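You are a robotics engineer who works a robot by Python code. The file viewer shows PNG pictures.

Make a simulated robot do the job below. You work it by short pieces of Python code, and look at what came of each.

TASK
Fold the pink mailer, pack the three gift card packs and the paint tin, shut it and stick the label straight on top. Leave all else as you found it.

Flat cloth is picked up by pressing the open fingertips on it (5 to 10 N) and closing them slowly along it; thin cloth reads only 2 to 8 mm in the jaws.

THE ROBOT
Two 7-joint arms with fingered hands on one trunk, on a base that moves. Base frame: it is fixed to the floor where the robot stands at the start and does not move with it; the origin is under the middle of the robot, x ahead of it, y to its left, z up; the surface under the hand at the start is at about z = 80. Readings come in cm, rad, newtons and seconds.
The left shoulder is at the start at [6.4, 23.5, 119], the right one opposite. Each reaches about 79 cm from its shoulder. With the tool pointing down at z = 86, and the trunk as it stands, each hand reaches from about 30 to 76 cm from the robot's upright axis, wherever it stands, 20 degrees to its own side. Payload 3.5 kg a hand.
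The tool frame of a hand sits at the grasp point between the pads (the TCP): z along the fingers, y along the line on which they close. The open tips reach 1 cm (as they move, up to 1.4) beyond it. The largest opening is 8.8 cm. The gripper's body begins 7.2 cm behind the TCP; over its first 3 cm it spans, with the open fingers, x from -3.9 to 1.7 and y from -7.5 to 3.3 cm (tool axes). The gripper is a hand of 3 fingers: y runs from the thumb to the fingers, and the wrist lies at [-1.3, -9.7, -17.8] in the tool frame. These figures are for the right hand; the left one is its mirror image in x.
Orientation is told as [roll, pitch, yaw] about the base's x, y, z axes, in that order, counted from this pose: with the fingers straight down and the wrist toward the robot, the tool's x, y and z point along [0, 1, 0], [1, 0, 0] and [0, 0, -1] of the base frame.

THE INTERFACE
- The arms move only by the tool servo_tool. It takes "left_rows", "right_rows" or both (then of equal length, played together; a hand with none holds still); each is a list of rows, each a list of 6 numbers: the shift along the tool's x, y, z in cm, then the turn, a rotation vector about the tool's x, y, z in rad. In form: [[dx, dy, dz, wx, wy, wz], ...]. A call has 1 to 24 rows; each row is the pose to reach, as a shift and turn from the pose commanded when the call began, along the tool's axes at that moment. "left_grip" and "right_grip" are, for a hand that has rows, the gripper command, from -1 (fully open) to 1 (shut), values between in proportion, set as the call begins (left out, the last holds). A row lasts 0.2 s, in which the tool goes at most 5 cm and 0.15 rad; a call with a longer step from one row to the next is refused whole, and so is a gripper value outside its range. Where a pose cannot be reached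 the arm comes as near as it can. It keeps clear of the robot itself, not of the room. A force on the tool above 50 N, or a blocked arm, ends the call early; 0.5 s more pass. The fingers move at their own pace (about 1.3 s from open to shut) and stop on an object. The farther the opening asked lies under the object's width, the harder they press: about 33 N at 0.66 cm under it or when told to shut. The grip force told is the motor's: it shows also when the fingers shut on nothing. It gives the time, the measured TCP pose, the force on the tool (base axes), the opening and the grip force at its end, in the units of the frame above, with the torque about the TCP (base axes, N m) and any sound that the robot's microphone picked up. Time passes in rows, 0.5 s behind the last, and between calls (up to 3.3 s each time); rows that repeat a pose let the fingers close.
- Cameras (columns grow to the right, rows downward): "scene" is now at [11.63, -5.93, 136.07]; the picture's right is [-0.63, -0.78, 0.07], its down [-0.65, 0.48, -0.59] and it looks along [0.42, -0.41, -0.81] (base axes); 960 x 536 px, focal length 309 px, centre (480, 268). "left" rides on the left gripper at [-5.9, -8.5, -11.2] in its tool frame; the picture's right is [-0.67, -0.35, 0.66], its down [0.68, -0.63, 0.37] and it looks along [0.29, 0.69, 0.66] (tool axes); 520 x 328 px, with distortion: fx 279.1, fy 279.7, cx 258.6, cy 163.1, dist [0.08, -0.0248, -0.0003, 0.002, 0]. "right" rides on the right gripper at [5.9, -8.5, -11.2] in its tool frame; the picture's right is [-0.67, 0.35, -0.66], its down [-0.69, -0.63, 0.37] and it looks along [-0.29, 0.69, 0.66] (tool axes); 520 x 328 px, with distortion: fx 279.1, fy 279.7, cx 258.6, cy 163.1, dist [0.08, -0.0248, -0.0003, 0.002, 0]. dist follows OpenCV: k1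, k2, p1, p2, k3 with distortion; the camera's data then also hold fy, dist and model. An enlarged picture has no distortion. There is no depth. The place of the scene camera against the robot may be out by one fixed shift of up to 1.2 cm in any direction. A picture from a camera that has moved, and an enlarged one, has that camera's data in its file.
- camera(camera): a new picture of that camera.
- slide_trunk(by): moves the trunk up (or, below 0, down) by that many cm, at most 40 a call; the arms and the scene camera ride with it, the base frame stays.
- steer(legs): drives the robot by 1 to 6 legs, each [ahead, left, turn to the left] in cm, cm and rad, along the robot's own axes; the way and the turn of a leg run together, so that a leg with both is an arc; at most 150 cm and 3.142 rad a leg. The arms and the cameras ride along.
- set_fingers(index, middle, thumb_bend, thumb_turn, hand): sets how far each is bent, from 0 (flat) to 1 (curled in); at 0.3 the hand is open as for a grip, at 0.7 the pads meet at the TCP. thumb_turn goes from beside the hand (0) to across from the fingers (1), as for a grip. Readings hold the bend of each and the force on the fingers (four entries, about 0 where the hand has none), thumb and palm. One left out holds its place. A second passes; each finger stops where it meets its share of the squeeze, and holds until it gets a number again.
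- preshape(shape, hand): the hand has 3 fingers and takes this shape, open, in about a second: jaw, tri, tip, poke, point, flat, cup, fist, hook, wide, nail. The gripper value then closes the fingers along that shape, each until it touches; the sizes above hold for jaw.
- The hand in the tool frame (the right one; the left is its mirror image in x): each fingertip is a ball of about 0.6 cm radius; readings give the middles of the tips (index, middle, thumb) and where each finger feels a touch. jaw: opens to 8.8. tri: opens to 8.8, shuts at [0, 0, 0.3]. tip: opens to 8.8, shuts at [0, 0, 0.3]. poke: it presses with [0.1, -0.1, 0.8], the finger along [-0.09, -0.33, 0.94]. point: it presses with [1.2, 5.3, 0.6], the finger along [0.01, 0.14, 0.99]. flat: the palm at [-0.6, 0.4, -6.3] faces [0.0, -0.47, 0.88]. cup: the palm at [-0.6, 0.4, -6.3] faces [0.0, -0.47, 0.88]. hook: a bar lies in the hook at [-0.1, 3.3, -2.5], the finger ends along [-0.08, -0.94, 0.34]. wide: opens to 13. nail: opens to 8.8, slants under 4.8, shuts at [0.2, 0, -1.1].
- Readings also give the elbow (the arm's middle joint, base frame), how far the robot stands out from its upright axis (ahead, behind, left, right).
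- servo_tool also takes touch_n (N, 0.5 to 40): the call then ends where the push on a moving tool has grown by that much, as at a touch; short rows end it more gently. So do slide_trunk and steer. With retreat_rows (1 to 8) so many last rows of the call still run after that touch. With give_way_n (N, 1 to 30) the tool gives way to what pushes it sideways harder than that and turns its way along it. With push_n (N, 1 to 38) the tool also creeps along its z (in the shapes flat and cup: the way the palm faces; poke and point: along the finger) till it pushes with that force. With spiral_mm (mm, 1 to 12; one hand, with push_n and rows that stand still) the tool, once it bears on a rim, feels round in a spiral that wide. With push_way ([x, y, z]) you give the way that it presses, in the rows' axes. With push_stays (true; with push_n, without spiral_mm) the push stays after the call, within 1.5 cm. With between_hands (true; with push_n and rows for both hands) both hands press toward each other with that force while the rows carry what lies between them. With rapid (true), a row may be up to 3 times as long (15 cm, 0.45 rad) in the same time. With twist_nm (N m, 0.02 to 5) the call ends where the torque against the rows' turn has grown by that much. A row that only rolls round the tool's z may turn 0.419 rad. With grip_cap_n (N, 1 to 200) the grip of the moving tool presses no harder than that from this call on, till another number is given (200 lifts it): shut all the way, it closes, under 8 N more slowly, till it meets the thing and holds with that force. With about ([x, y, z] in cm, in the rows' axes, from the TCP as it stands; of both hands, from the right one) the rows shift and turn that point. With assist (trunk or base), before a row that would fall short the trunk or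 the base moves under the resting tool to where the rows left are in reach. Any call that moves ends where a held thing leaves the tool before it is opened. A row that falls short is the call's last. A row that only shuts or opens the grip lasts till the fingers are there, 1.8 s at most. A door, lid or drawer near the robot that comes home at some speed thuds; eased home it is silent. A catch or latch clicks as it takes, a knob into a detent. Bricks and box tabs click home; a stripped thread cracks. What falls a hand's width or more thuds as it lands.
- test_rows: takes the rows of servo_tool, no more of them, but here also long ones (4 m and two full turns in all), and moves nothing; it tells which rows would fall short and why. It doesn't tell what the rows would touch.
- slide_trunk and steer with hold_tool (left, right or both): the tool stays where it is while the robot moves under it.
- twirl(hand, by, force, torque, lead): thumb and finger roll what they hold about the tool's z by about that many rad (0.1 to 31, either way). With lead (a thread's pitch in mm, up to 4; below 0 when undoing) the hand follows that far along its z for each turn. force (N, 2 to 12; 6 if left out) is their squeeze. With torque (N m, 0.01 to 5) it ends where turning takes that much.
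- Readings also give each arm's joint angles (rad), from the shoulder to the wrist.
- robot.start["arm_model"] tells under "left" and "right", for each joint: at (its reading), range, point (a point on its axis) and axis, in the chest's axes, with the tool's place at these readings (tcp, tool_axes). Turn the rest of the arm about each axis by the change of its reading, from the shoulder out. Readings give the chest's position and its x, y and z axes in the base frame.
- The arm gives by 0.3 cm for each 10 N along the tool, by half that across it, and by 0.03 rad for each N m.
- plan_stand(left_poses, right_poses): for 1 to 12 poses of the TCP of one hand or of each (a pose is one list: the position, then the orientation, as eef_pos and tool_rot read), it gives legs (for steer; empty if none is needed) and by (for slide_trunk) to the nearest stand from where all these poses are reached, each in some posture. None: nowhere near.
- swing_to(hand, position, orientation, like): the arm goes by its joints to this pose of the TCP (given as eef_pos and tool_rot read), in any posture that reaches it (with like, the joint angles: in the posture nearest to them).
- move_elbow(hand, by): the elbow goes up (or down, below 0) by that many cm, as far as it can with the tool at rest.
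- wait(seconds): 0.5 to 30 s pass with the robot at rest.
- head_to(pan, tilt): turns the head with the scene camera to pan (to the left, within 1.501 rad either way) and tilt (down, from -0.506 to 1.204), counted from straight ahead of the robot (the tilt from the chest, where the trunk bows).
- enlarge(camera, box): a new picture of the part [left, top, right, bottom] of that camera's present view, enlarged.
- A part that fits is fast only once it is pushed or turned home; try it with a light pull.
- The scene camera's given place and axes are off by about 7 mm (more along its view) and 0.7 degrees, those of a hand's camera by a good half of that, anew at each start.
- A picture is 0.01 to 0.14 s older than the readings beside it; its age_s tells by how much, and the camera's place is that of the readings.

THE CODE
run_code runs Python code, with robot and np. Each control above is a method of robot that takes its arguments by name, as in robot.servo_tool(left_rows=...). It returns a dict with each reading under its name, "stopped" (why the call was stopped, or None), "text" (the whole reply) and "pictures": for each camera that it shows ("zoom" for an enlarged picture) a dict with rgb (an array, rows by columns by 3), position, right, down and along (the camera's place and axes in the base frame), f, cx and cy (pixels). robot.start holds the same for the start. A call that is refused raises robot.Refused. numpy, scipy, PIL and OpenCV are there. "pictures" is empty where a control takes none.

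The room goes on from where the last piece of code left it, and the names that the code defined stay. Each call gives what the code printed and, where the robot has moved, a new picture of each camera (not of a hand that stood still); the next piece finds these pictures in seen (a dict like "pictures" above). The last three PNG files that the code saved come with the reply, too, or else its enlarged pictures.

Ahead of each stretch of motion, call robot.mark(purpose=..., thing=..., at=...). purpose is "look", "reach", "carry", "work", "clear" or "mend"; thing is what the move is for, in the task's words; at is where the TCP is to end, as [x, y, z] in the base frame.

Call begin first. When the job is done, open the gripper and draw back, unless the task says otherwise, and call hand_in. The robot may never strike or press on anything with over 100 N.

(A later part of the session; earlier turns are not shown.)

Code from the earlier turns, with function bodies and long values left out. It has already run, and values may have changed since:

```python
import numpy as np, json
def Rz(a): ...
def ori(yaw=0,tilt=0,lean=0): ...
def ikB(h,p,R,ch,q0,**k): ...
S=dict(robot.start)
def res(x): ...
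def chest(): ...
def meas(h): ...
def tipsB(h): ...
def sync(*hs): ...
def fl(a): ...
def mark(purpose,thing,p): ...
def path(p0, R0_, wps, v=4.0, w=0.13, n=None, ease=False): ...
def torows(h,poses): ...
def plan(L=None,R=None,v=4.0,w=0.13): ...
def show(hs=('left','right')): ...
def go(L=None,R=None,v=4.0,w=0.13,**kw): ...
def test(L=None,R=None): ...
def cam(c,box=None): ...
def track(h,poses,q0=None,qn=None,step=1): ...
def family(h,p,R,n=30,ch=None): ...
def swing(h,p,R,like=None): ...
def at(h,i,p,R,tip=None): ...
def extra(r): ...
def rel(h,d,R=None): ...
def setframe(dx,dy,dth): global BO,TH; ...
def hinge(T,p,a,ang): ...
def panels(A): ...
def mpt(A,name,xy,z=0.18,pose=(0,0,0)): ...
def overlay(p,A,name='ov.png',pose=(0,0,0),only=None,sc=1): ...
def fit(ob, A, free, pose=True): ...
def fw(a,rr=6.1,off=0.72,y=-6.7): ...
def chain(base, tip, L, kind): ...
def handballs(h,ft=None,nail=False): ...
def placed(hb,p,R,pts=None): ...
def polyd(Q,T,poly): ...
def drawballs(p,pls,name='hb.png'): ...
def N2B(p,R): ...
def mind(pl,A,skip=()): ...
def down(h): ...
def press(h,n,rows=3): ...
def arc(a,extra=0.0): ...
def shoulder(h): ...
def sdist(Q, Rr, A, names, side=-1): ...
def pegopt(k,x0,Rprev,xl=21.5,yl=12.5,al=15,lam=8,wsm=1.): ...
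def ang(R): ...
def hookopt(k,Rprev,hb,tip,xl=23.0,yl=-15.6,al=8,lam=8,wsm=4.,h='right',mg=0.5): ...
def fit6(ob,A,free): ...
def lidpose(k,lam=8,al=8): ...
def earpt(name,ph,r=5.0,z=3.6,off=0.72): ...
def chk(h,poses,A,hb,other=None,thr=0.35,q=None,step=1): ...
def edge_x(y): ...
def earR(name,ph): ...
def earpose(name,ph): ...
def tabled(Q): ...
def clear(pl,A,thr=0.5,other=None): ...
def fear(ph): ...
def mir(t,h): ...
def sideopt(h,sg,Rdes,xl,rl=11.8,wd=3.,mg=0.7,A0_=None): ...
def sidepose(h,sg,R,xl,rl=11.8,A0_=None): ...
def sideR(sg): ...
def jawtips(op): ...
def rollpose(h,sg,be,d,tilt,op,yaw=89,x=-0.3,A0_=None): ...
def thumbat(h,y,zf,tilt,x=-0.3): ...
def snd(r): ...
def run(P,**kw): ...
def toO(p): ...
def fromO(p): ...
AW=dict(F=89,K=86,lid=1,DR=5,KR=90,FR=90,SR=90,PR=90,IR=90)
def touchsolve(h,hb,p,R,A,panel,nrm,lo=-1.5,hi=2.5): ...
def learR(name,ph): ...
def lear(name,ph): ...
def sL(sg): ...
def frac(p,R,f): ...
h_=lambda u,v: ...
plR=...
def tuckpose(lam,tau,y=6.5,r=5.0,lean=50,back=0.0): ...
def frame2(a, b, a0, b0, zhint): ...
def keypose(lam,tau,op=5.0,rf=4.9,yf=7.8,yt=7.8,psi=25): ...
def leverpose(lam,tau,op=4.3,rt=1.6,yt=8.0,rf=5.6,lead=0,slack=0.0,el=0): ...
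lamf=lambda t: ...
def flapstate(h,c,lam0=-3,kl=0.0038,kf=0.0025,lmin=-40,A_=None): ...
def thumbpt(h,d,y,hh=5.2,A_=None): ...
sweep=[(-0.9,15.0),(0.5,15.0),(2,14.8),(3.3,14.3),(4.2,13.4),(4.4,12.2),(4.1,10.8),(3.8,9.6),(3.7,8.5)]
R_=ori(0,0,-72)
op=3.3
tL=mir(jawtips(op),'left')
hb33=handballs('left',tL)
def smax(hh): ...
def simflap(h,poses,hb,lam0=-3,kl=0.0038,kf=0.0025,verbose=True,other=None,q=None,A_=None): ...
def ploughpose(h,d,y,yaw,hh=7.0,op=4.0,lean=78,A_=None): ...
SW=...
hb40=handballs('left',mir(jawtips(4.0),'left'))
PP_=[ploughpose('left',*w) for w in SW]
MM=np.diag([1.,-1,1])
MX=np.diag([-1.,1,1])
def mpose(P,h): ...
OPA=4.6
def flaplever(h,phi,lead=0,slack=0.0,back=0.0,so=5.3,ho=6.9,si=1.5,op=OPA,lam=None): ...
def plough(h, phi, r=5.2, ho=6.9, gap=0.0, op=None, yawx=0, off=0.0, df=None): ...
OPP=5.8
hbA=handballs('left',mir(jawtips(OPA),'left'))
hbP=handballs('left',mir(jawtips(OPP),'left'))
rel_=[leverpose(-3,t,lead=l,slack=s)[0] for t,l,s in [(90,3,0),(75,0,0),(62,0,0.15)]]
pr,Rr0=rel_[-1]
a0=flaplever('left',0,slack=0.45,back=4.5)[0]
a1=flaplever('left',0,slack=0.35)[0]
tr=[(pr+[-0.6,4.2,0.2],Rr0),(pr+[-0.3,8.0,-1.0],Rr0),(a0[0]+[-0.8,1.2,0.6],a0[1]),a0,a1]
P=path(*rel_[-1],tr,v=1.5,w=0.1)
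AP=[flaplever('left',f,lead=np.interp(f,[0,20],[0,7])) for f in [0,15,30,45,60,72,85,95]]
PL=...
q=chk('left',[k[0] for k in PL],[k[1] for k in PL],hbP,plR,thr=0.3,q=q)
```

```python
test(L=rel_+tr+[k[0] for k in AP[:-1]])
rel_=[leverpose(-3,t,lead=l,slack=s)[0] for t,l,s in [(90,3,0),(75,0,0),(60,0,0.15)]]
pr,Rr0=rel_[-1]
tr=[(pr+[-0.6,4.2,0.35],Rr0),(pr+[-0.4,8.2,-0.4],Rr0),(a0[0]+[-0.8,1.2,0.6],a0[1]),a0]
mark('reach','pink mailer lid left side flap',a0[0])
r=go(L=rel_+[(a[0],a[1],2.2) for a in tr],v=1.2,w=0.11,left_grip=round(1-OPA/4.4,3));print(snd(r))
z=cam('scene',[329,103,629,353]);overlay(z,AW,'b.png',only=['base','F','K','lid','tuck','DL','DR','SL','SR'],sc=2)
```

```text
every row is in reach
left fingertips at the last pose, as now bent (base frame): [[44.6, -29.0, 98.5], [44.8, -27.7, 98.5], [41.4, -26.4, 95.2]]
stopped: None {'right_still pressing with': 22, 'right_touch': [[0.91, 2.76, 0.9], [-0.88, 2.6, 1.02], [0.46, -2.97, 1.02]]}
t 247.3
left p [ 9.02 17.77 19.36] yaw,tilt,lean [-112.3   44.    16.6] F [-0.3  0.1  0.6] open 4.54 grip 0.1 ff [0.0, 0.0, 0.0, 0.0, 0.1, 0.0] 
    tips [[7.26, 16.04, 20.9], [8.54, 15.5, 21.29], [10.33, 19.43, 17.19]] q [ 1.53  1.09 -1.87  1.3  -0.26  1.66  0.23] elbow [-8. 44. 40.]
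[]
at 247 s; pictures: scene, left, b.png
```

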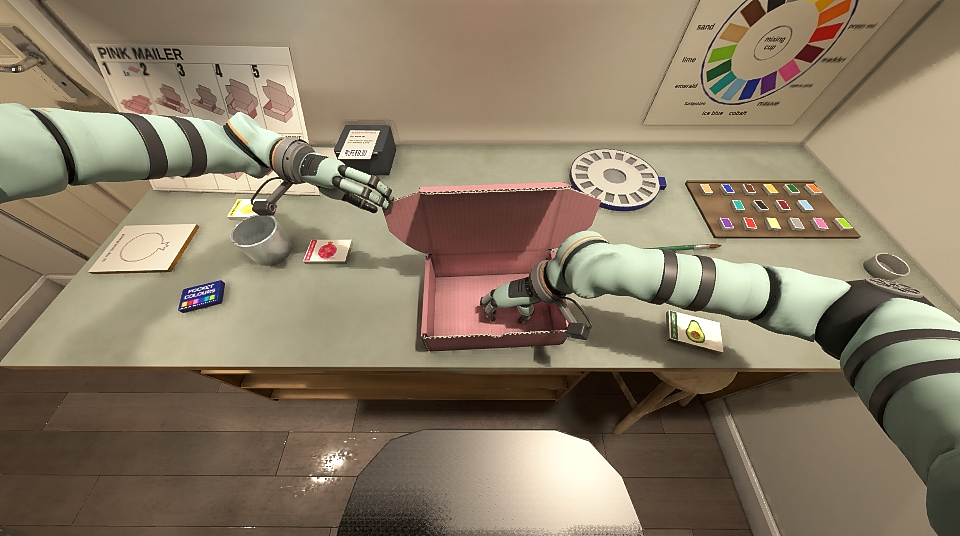

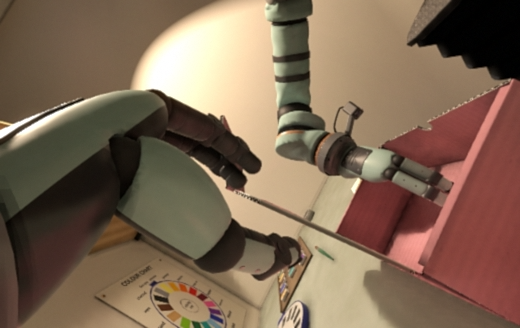

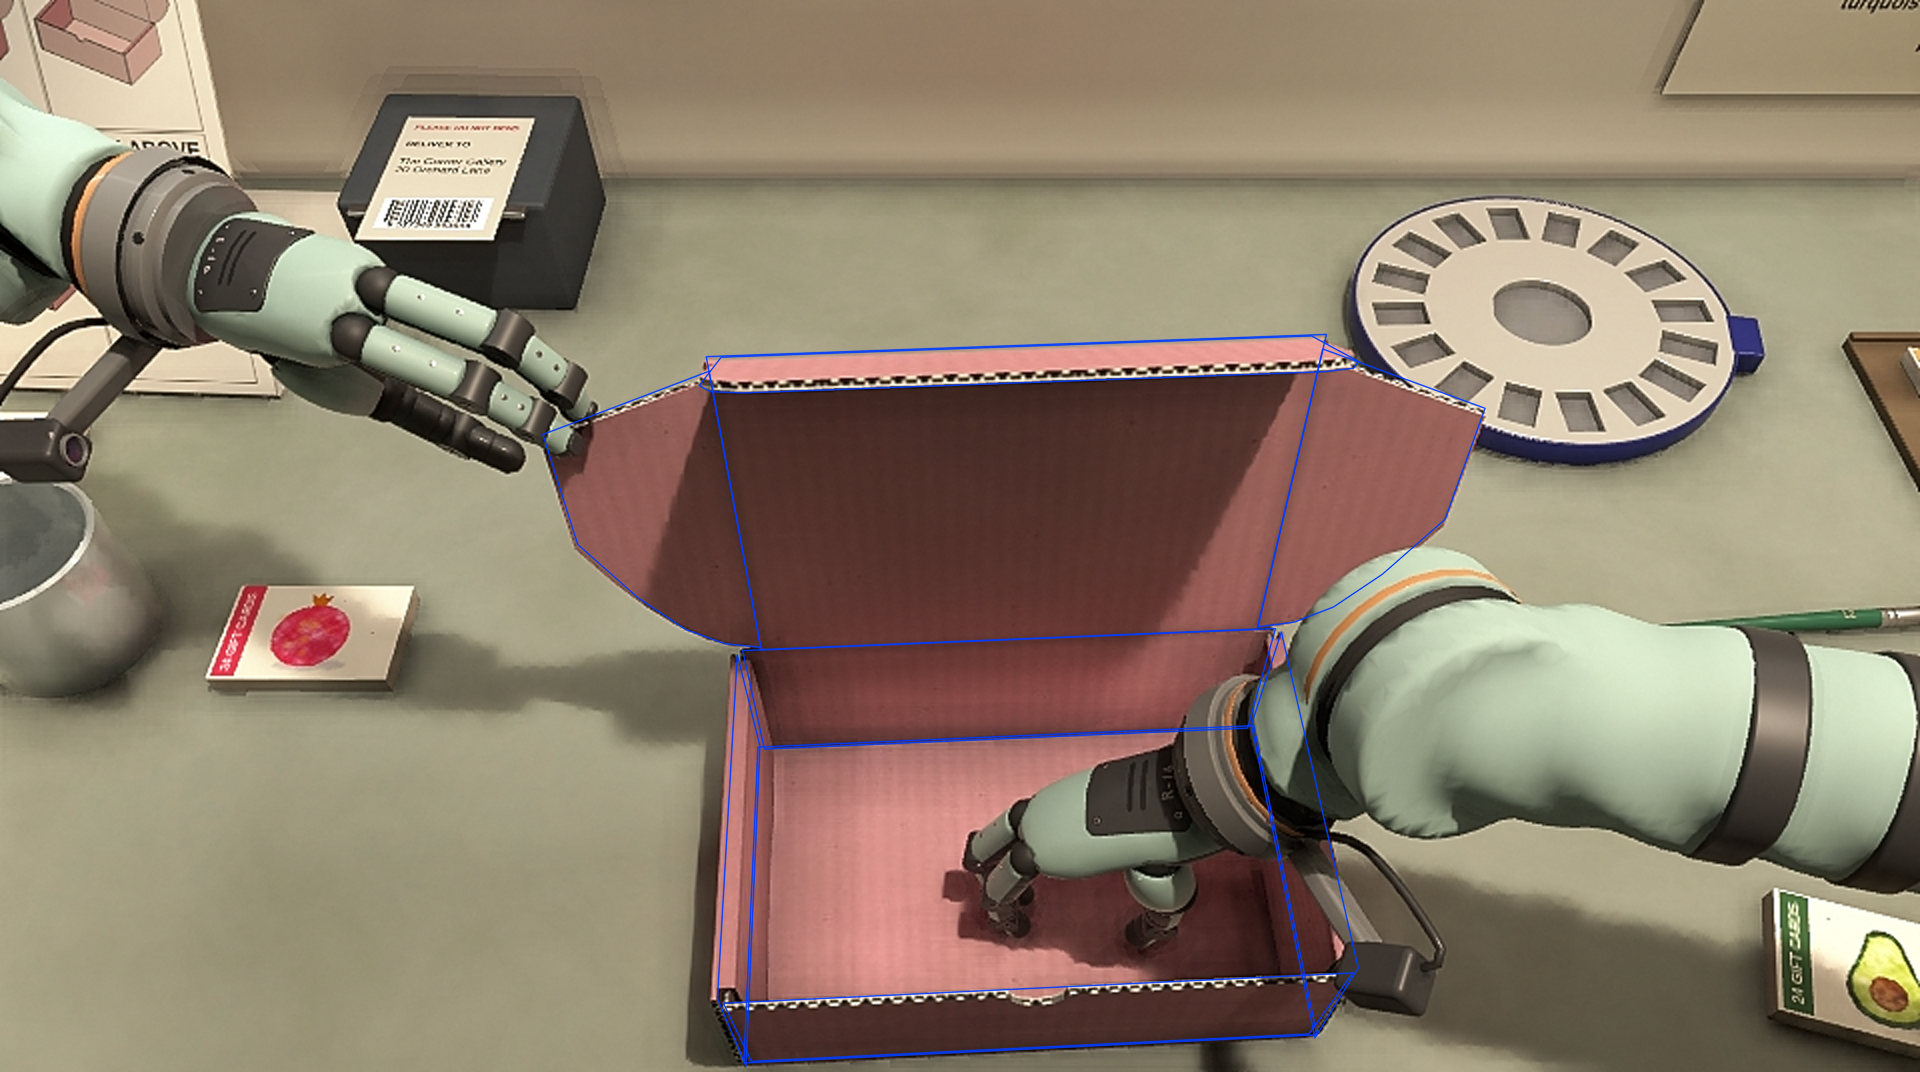

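```python
AW['tuck']=62
AP=[flaplever('left',f,lead=np.interp(f,[0,20],[0,7])) for f in [0,10,20,30,45,60,72,84]]
mark('work','pink mailer lid left side flap',AP[-1][0][0])
r=go(L=[(a1[0],a1[1],1.2)]+[k[0] for k in AP],v=1.0,w=0.075,touch_n=12);print(snd(r),S['left_fingertips'])
z=cam('scene',[329,103,629,353]);overlay(z,AP[-1][1],'b.png',only=['base','F','K','lid','tuck','DL','DR','SL','SR'],sc=2)
```

```text
stopped: None {'left_touch': [None, [1.26, 2.69, 0.31], [-0.41, -2.77, 0.23]], 'right_still pressing with': 22, 'right_touch': [[0.93, 2.77, 0.98], [-0.76, 2.45, 1.01], [0.29, -2.99, 1.01]]}
stopped: None {'left_touch': [None, [1.37, 2.57, 0.32], [-0.52, -2.82, 0.2]], 'right_still pressing with': 22, 'right_touch': [[0.92, 2.69, 1.05], [-0.73, 2.56, 0.97], [0.27, -2.89, 1.01]]}
t 254.7
left p [ 5.24 10.4  17.02] yaw,tilt,lean [-15.6  40.8  15.2] F [-0.5  2.4 -1.1] open 4.5 grip 0.0 ff [0.0, 0.3, 0.0, 0.1, 1.9, 0.1] 
    tips [[7.27, 8.9, 18.46], [7.7, 10.19, 18.84], [3.33, 11.46, 14.98]] q [ 1.11  0.89 -1.48  2.4   2.17  1.94 -2.35] elbow [-8. 43. 29.]
[] [[-0.49, 2.85, 0.31], [0.92, 2.91, 0.35], [-0.04, -2.98, 0.2]]
at 255 s; pictures: scene, left, b.png
```

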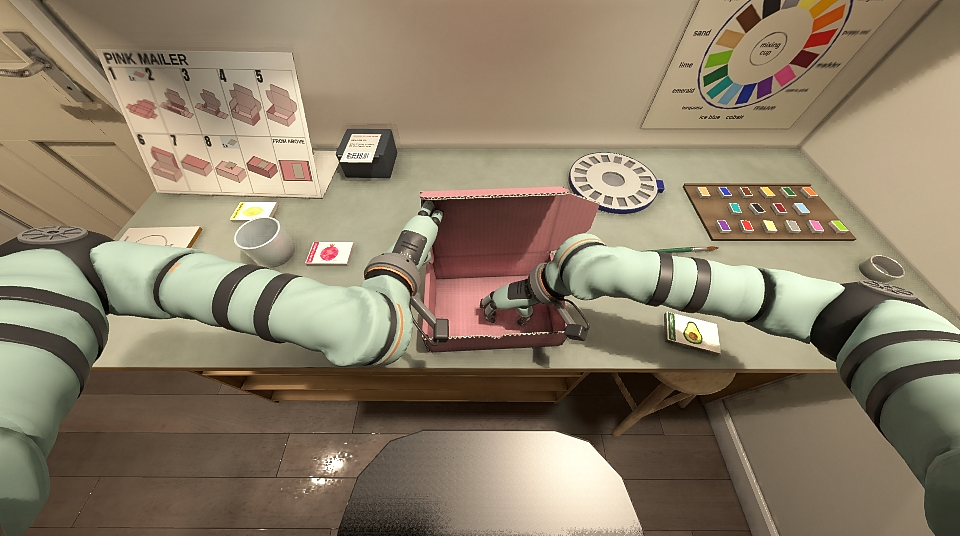

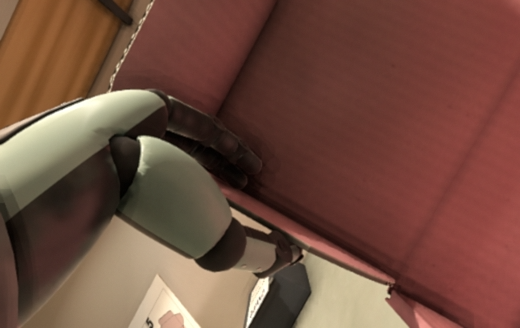

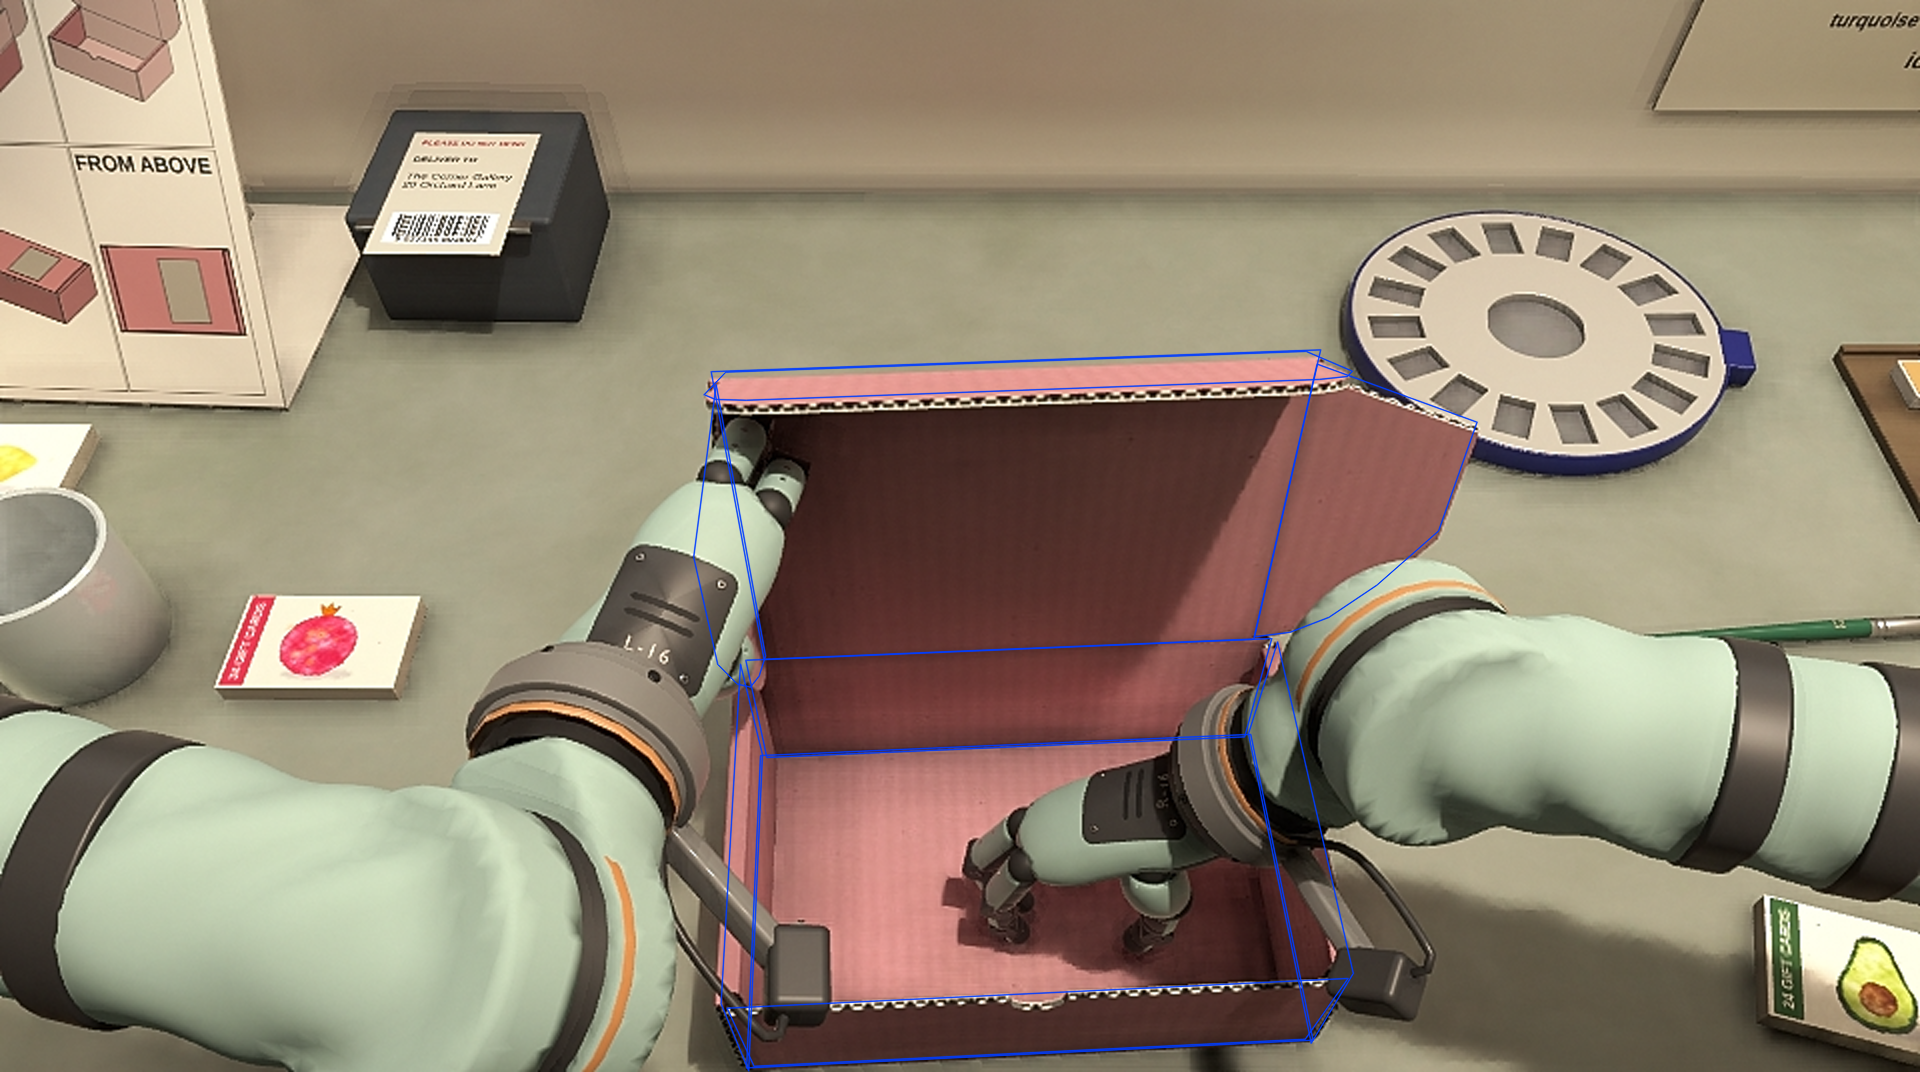

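```python
def flappush(h,phi,lam,so=5.2,ho=6.9,off=0.0,ref=91,back=0.0):
    n='DL' if h=='left' else 'DR';A={**AW,'lid':lam,n:phi};t=mir(jawtips(OPA),'left')
    R=flaplever('left',ref,lam=lam)[0][1];T=panels({**A,'DL':phi})['DL'][0]
    th=(T@np.array([15.1+ho,10.8+so,-0.63-off,1]))[:3]
    return mpose((th-R@t[2]-back*R[:,2],R),h),A
plR=placed(handballs('right'),*meas('right'),ikB('right',*meas('right'),chest(),np.array(S['right_joint angles']),it=5)[2])
for ref in [91,80]:
    FP=[flappush('left',f,l,ref=np.interp(f,[91,131],[91,ref])) for f,l in [(91,-2),(100,-3),(110,-6),(120,-12),(126,-16),(131,-19)]]
    q=chk('left',[k[0] for k in FP],[k[1] for k in FP],hbA,plR,thr=0.5)
    test(L=[k[0] for k in FP])
```

```text
0 [ 5.3 10.4 16.9] [-15.  42.  15.] [ 1.1   0.88 -1.49  2.39  2.15  1.93 -2.35] 0.0 [('DL', 'm1', 0.3), ('DL', 'm2', 0.0), ('DL', 't1', 0.4), ('DL', 't2', 0.0)]
1 [ 5.4  9.5 17. ] [-16.  41.  15.] [ 1.12  0.86 -1.48  2.38  2.18  1.94 -2.36] 0.0 [('DL', 't2', 0.0)]
2 [ 6.   8.6 17.1] [-16.  38.  14.] [ 1.15  0.84 -1.44  2.35  2.29  1.92 -2.35] 0.0 [('DL', 't2', 0.0)]
3 [ 7.3  7.7 17.2] [-18.  32.  12.] [ 1.19  0.83 -1.38  2.3   2.52  1.84 -2.33] 0.0 [('lid', 'm1', 0.4), ('lid', 'm2', 0.4), ('tuck', 'm0', 0.4), ('tuck', 'm1', 0.4), ('DL', 't2', 0.0)]
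4 [ 8.2  7.2 17.1] [-19.  28.  11.] [ 1.19  0.82 -1.31  2.26  2.66  1.78 -2.35] 0.0 [('lid', 'i2', 0.5), ('lid', 'm1', 0.2), ('lid', 'm2', 0.1), ('tuck', 'm0', 0.3), ('tuck', 'm1', 0.3), ('DL', 't2', 0.0)]
5 [ 8.9  6.9 17. ] [-19.  25.  10.] [ 1.16  0.8  -1.23  2.21  2.75  1.75 -2.4 ] 0.0 [('lid', 'i2', 0.3), ('lid', 'm1', -0.0), ('lid', 'm2', -0.1), ('tuck', 'm0', 0.2), ('tuck', 'm1', 0.2), ('DL', 't2', 0.0)]
every row is in reach
left fingertips at the last pose, as now bent (base frame): [[47.7, -33.1, 98.0], [48.5, -32.0, 98.2], [43.5, -29.9, 95.7]]
0 [ 5.3 10.4 16.9] [-15.  42.  15.] [ 1.1   0.88 -1.49  2.39  2.15  1.93 -2.35] 0.0 [('DL', 'm1', 0.3), ('DL', 'm2', 0.0), ('DL', 't1', 0.4), ('DL', 't2', 0.0)]
1 [ 5.4  9.5 17. ] [-18.  41.  15.] [ 1.12  0.89 -1.48  2.38  2.22  1.85 -2.31] 0.0 [('DL', 't2', 0.0)]
2 [ 5.9  8.5 17.1] [-22.  38.  13.] [ 1.15  0.9  -1.46  2.37  2.36  1.74 -2.25] 0.0 [('DL', 't2', 0.0)]
3 [ 7.1  7.5 17.2] [-25.  33.  11.] [ 1.2   0.93 -1.41  2.32  2.62  1.57 -2.18] 0.0 [('DL', 't2', 0.0)]
4 [ 8.   7.  17.2] [-27.  29.   8.] [ 1.22  0.94 -1.37  2.28  2.78  1.45 -2.16] 0.0 [('lid', 'm2', 0.4), ('tuck', 'm0', 0.5), ('tuck', 'm1', 0.5), ('DL', 't2', 0.0)]
5 [ 8.7  6.6 17.1] [-29.  27.   6.] [ 1.25  0.94 -1.37  2.24  2.84  1.36 -2.13] 2.1 [('lid', 'm1', 0.4), ('lid', 'm2', 0.2), ('tuck', 'm0', 0.4), ('tuck', 'm1', 0.4), ('DL', 't2', 0.0)]
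every row is in reach
left fingertips at the last pose, as now bent (base frame): [[47.1, -33.6, 98.2], [48.0, -32.6, 98.4], [43.5, -29.8, 95.7]]
at 255 s; pictures: scene
```

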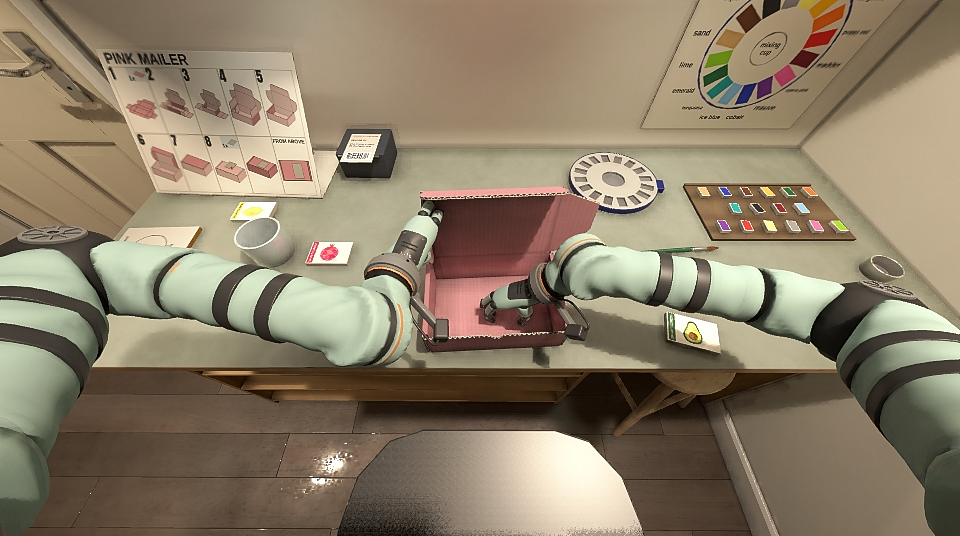

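```python
def flappush(h,phi,lam,so=5.2,ho=6.9,off=0.0,ref=88,back=0.0):
    n='DL' if h=='left' else 'DR';A={**AW,'lid':lam,n:phi};t=mir(jawtips(OPA),'left')
    R=flaplever('left',ref,lam=-2+(lam+2)*0.4)[0][1];T=panels({**A,'DL':phi})['DL'][0]
    th=(T@np.array([15.1+ho,10.8+so,-0.63-off,1]))[:3]
    return mpose((th-R@t[2]-back*R[:,2],R),h),A
FP=[flappush('left',f,l) for f,l in [(100,-3),(110,-6),(120,-12),(126,-16),(131,-19)]]
q=chk('left',[k[0] for k in FP],[k[1] for k in FP],hbA,plR,thr=0.5)
assert all(not [c for c in clear(placed(hbA,*k[0]),k[1],0.0,plR) if c[1]!='t2' and c[2]<0.5] for k in FP)
mark('work','pink mailer lid left side flap',FP[-1][0][0])
r=go(L=[k[0] for k in FP[:-1]],v=0.55,w=0.075,touch_n=10);print(snd(r),S['left_fingertips'])
z=cam('scene',[329,103,629,353]);overlay(z,FP[-2][1],'b.png',only=['base','F','K','lid','tuck','DL','DR','SL','SR'],sc=2)
pl=cam('left');overlay(pl,FP[-2][1],'c.png',only=['lid','tuck','DL'],sc=2)
```

```text
0 [ 5.3  9.4 17. ] [-18.  41.  15.] [ 1.11  0.89 -1.49  2.39  2.2   1.84 -2.3 ] 0.0 [('DL', 't2', 0.0)]
1 [ 5.9  8.5 17.2] [-19.  40.  15.] [ 1.14  0.87 -1.47  2.36  2.26  1.84 -2.3 ] 0.0 [('DL', 't2', 0.0)]
2 [ 7.   7.7 17.4] [-19.  38.  14.] [ 1.17  0.85 -1.44  2.32  2.38  1.79 -2.29] 0.0 [('DL', 't2', 0.0)]
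3 [ 7.9  7.2 17.4] [-20.  36.  13.] [ 1.19  0.84 -1.41  2.29  2.45  1.76 -2.28] 0.0 [('DL', 't2', 0.0)]
4 [ 8.6  6.8 17.4] [-20.  35.  13.] [ 1.2   0.83 -1.4   2.26  2.51  1.73 -2.27] 0.0 [('DL', 't2', 0.0)]
stopped: None {'left_touch': [None, [1.29, 3.44, 0.59], [-0.18, -2.73, 0.53]], 'right_still pressing with': 22, 'right_touch': [[0.76, 2.68, 1.06], [-0.8, 2.51, 0.96], [0.34, -2.97, 1.0]]}
t 257.0
left p [ 7.9   7.22 17.55] yaw,tilt,lean [-19.8  36.4  12.9] F [-1.   2.6 -0.8] open 4.55 grip 0.1 ff [0.0, 0.4, 0.0, 0.0, 2.2, 0.1] 
    tips [[9.96, 5.63, 18.85], [10.49, 6.89, 19.17], [5.99, 8.53, 15.67]] q [ 1.18  0.85 -1.41  2.3   2.44  1.76 -2.28] elbow [-7. 41. 30.]
[] [[-0.49, 2.85, 0.31], [0.92, 2.91, 0.35], [0.15, -2.97, 0.25]]
at 257 s; pictures: scene, left, b.png, c.png
```

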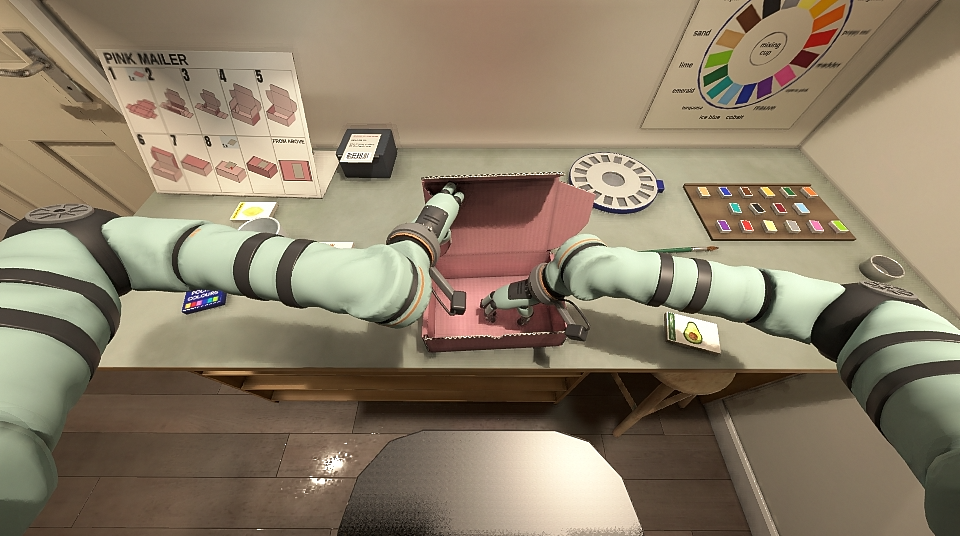

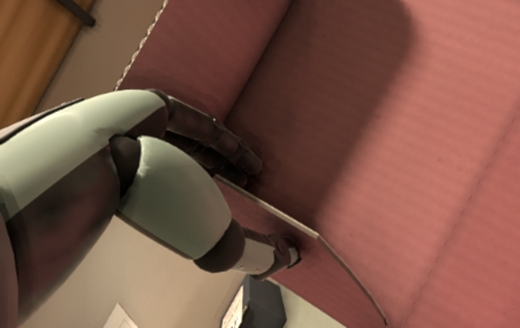

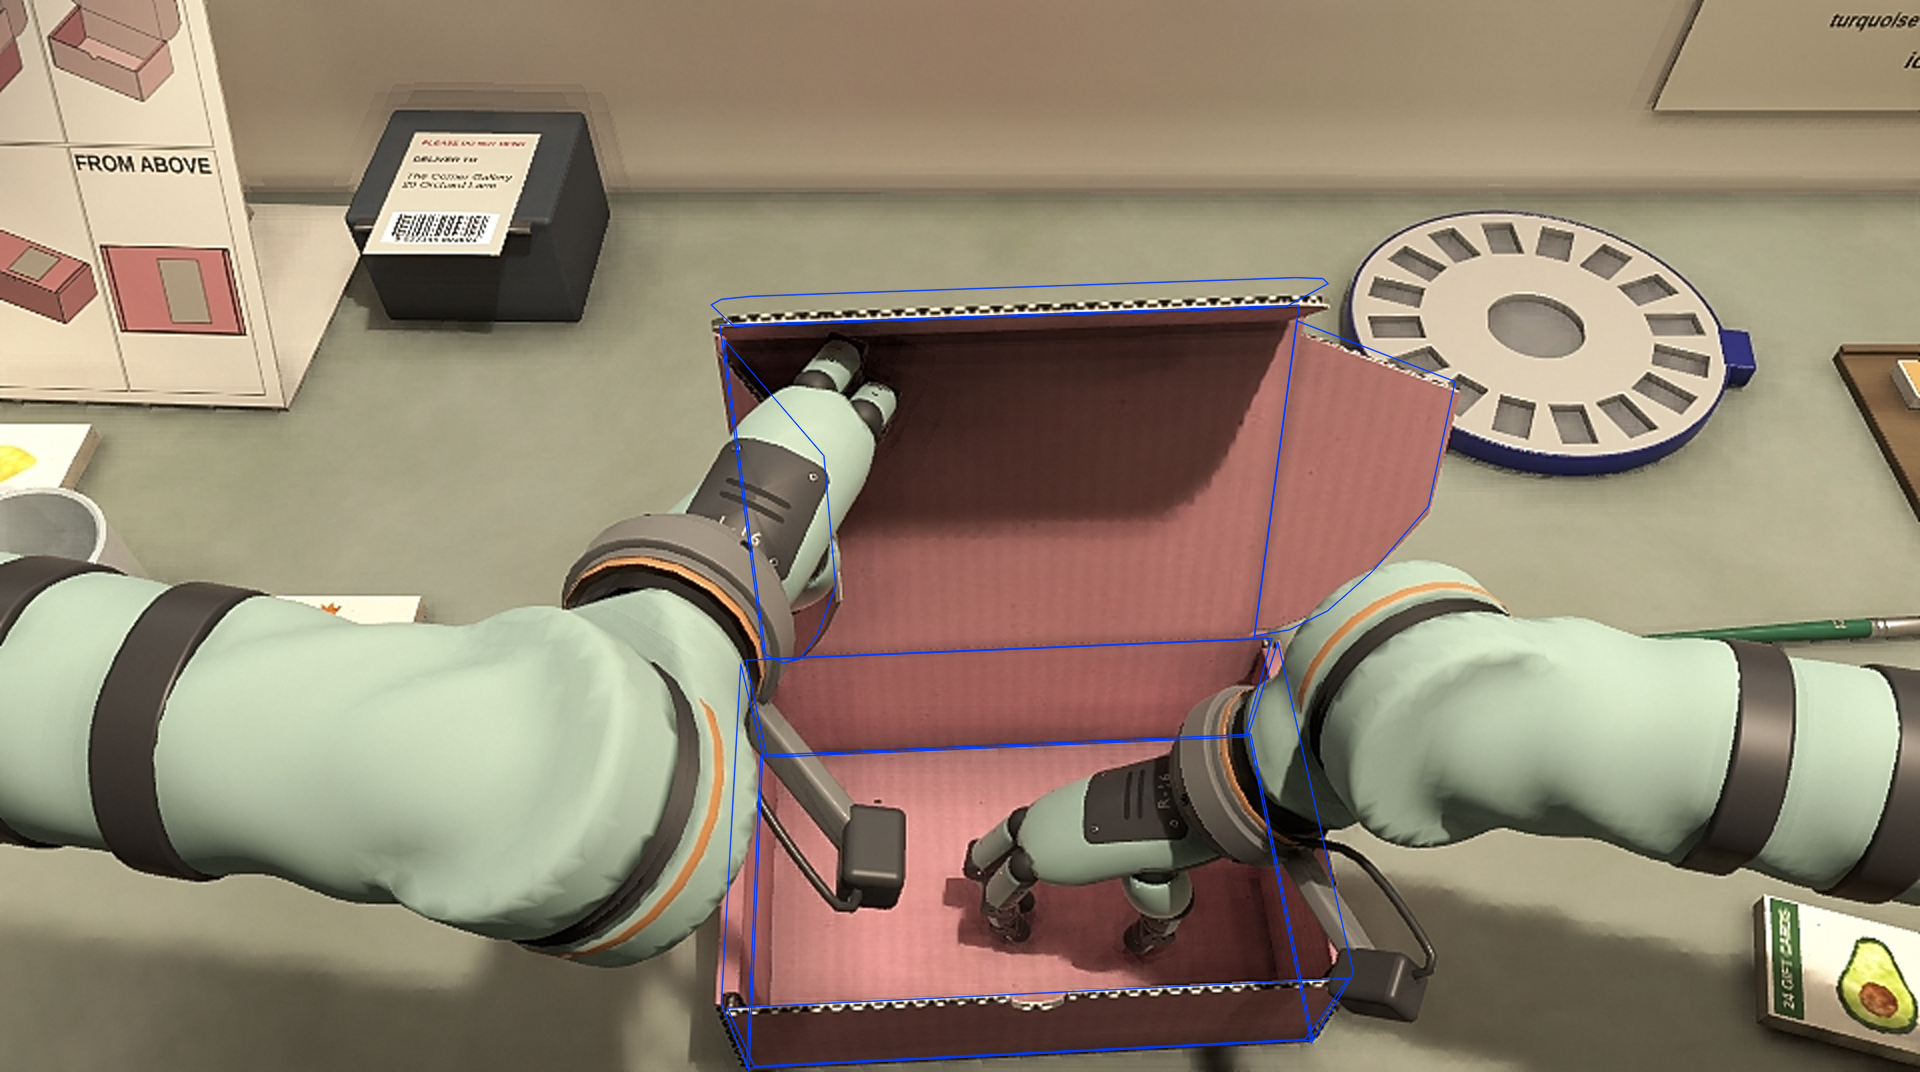

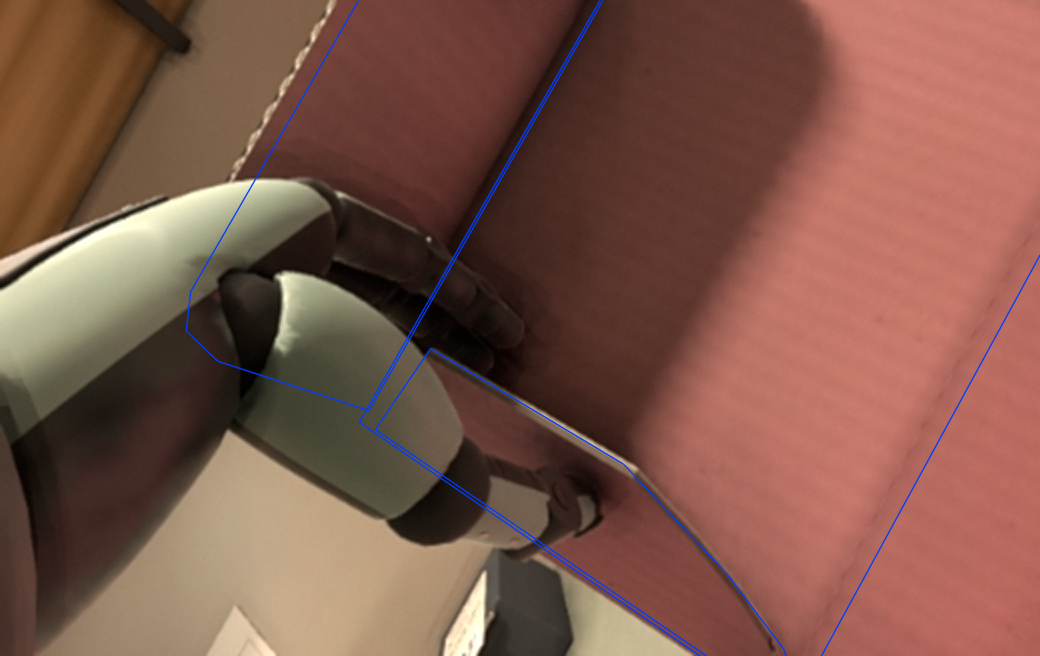

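```python
FP=[flappush('left',f,l) for f,l in [(132,-18)]]
BK=[flappush('left',f,l) for f,l in [(120,-13),(105,-9),(90,-7),(80,-6)]]
outp=flappush('left',80,-6,off=0.1,back=6.0)[0]
r=go(L=[FP[0][0]],v=0.5,quiet=True)
mark('clear','pink mailer lid left side flap',outp[0])
r=go(L=[k[0] for k in BK]+[outp+(1.6,)],v=0.8,w=0.08);print(snd(r))
z=cam('scene',[329,103,629,353]);overlay(z,{**AW,'lid':-7,'DL':85},'b.png',only=['base','F','K','lid','tuck','DL','DR','SL','SR'],sc=2)
pl=cam('left');overlay(pl,{**AW,'lid':-7,'DL':85},'c.png',only=['lid','tuck','DL','SL','K'],sc=2)
```

```text
stopped: None {'left_touch': [None, [1.3, 3.25, 0.57], [-0.13, -2.48, 0.61]], 'right_still pressing with': 22, 'right_touch': [[0.83, 2.73, 1.03], [-0.68, 2.44, 1.03], [0.28, -2.98, 0.86]]}
stopped: None {'left_touch': [None, [1.28, 2.85, 0.93], None], 'left hand out of reach, approached as far as the arm can': 'row 10 (row 10: joint 4 at its end (1 is at the shoulder); short by 1.5 cm and 0.0 rad)', 'right_still pressing with': 22, 'right_touch': [[0.77, 2.72, 0.99], [-0.68, 2.5, 1.0], [0.32, -3.03, 0.99]]}
t 260.4
left p [ 3.96 11.37 19.41] yaw,tilt,lean [-19.   40.2  14.6] F [-1.1  0.  -0.5] open 4.57 grip 0.1 ff [0.0, 0.5, 0.0, 0.1, 0.1, 0.0] 
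    tips [[5.92, 9.77, 20.84], [6.32, 11.21, 21.2], [2.17, 12.53, 17.36]] q [ 0.99  0.97 -1.3   2.51  2.28  1.82 -2.43] elbow [-11.  46.  28.]
[]
at 260 s; pictures: scene, left, b.png, c.png
```

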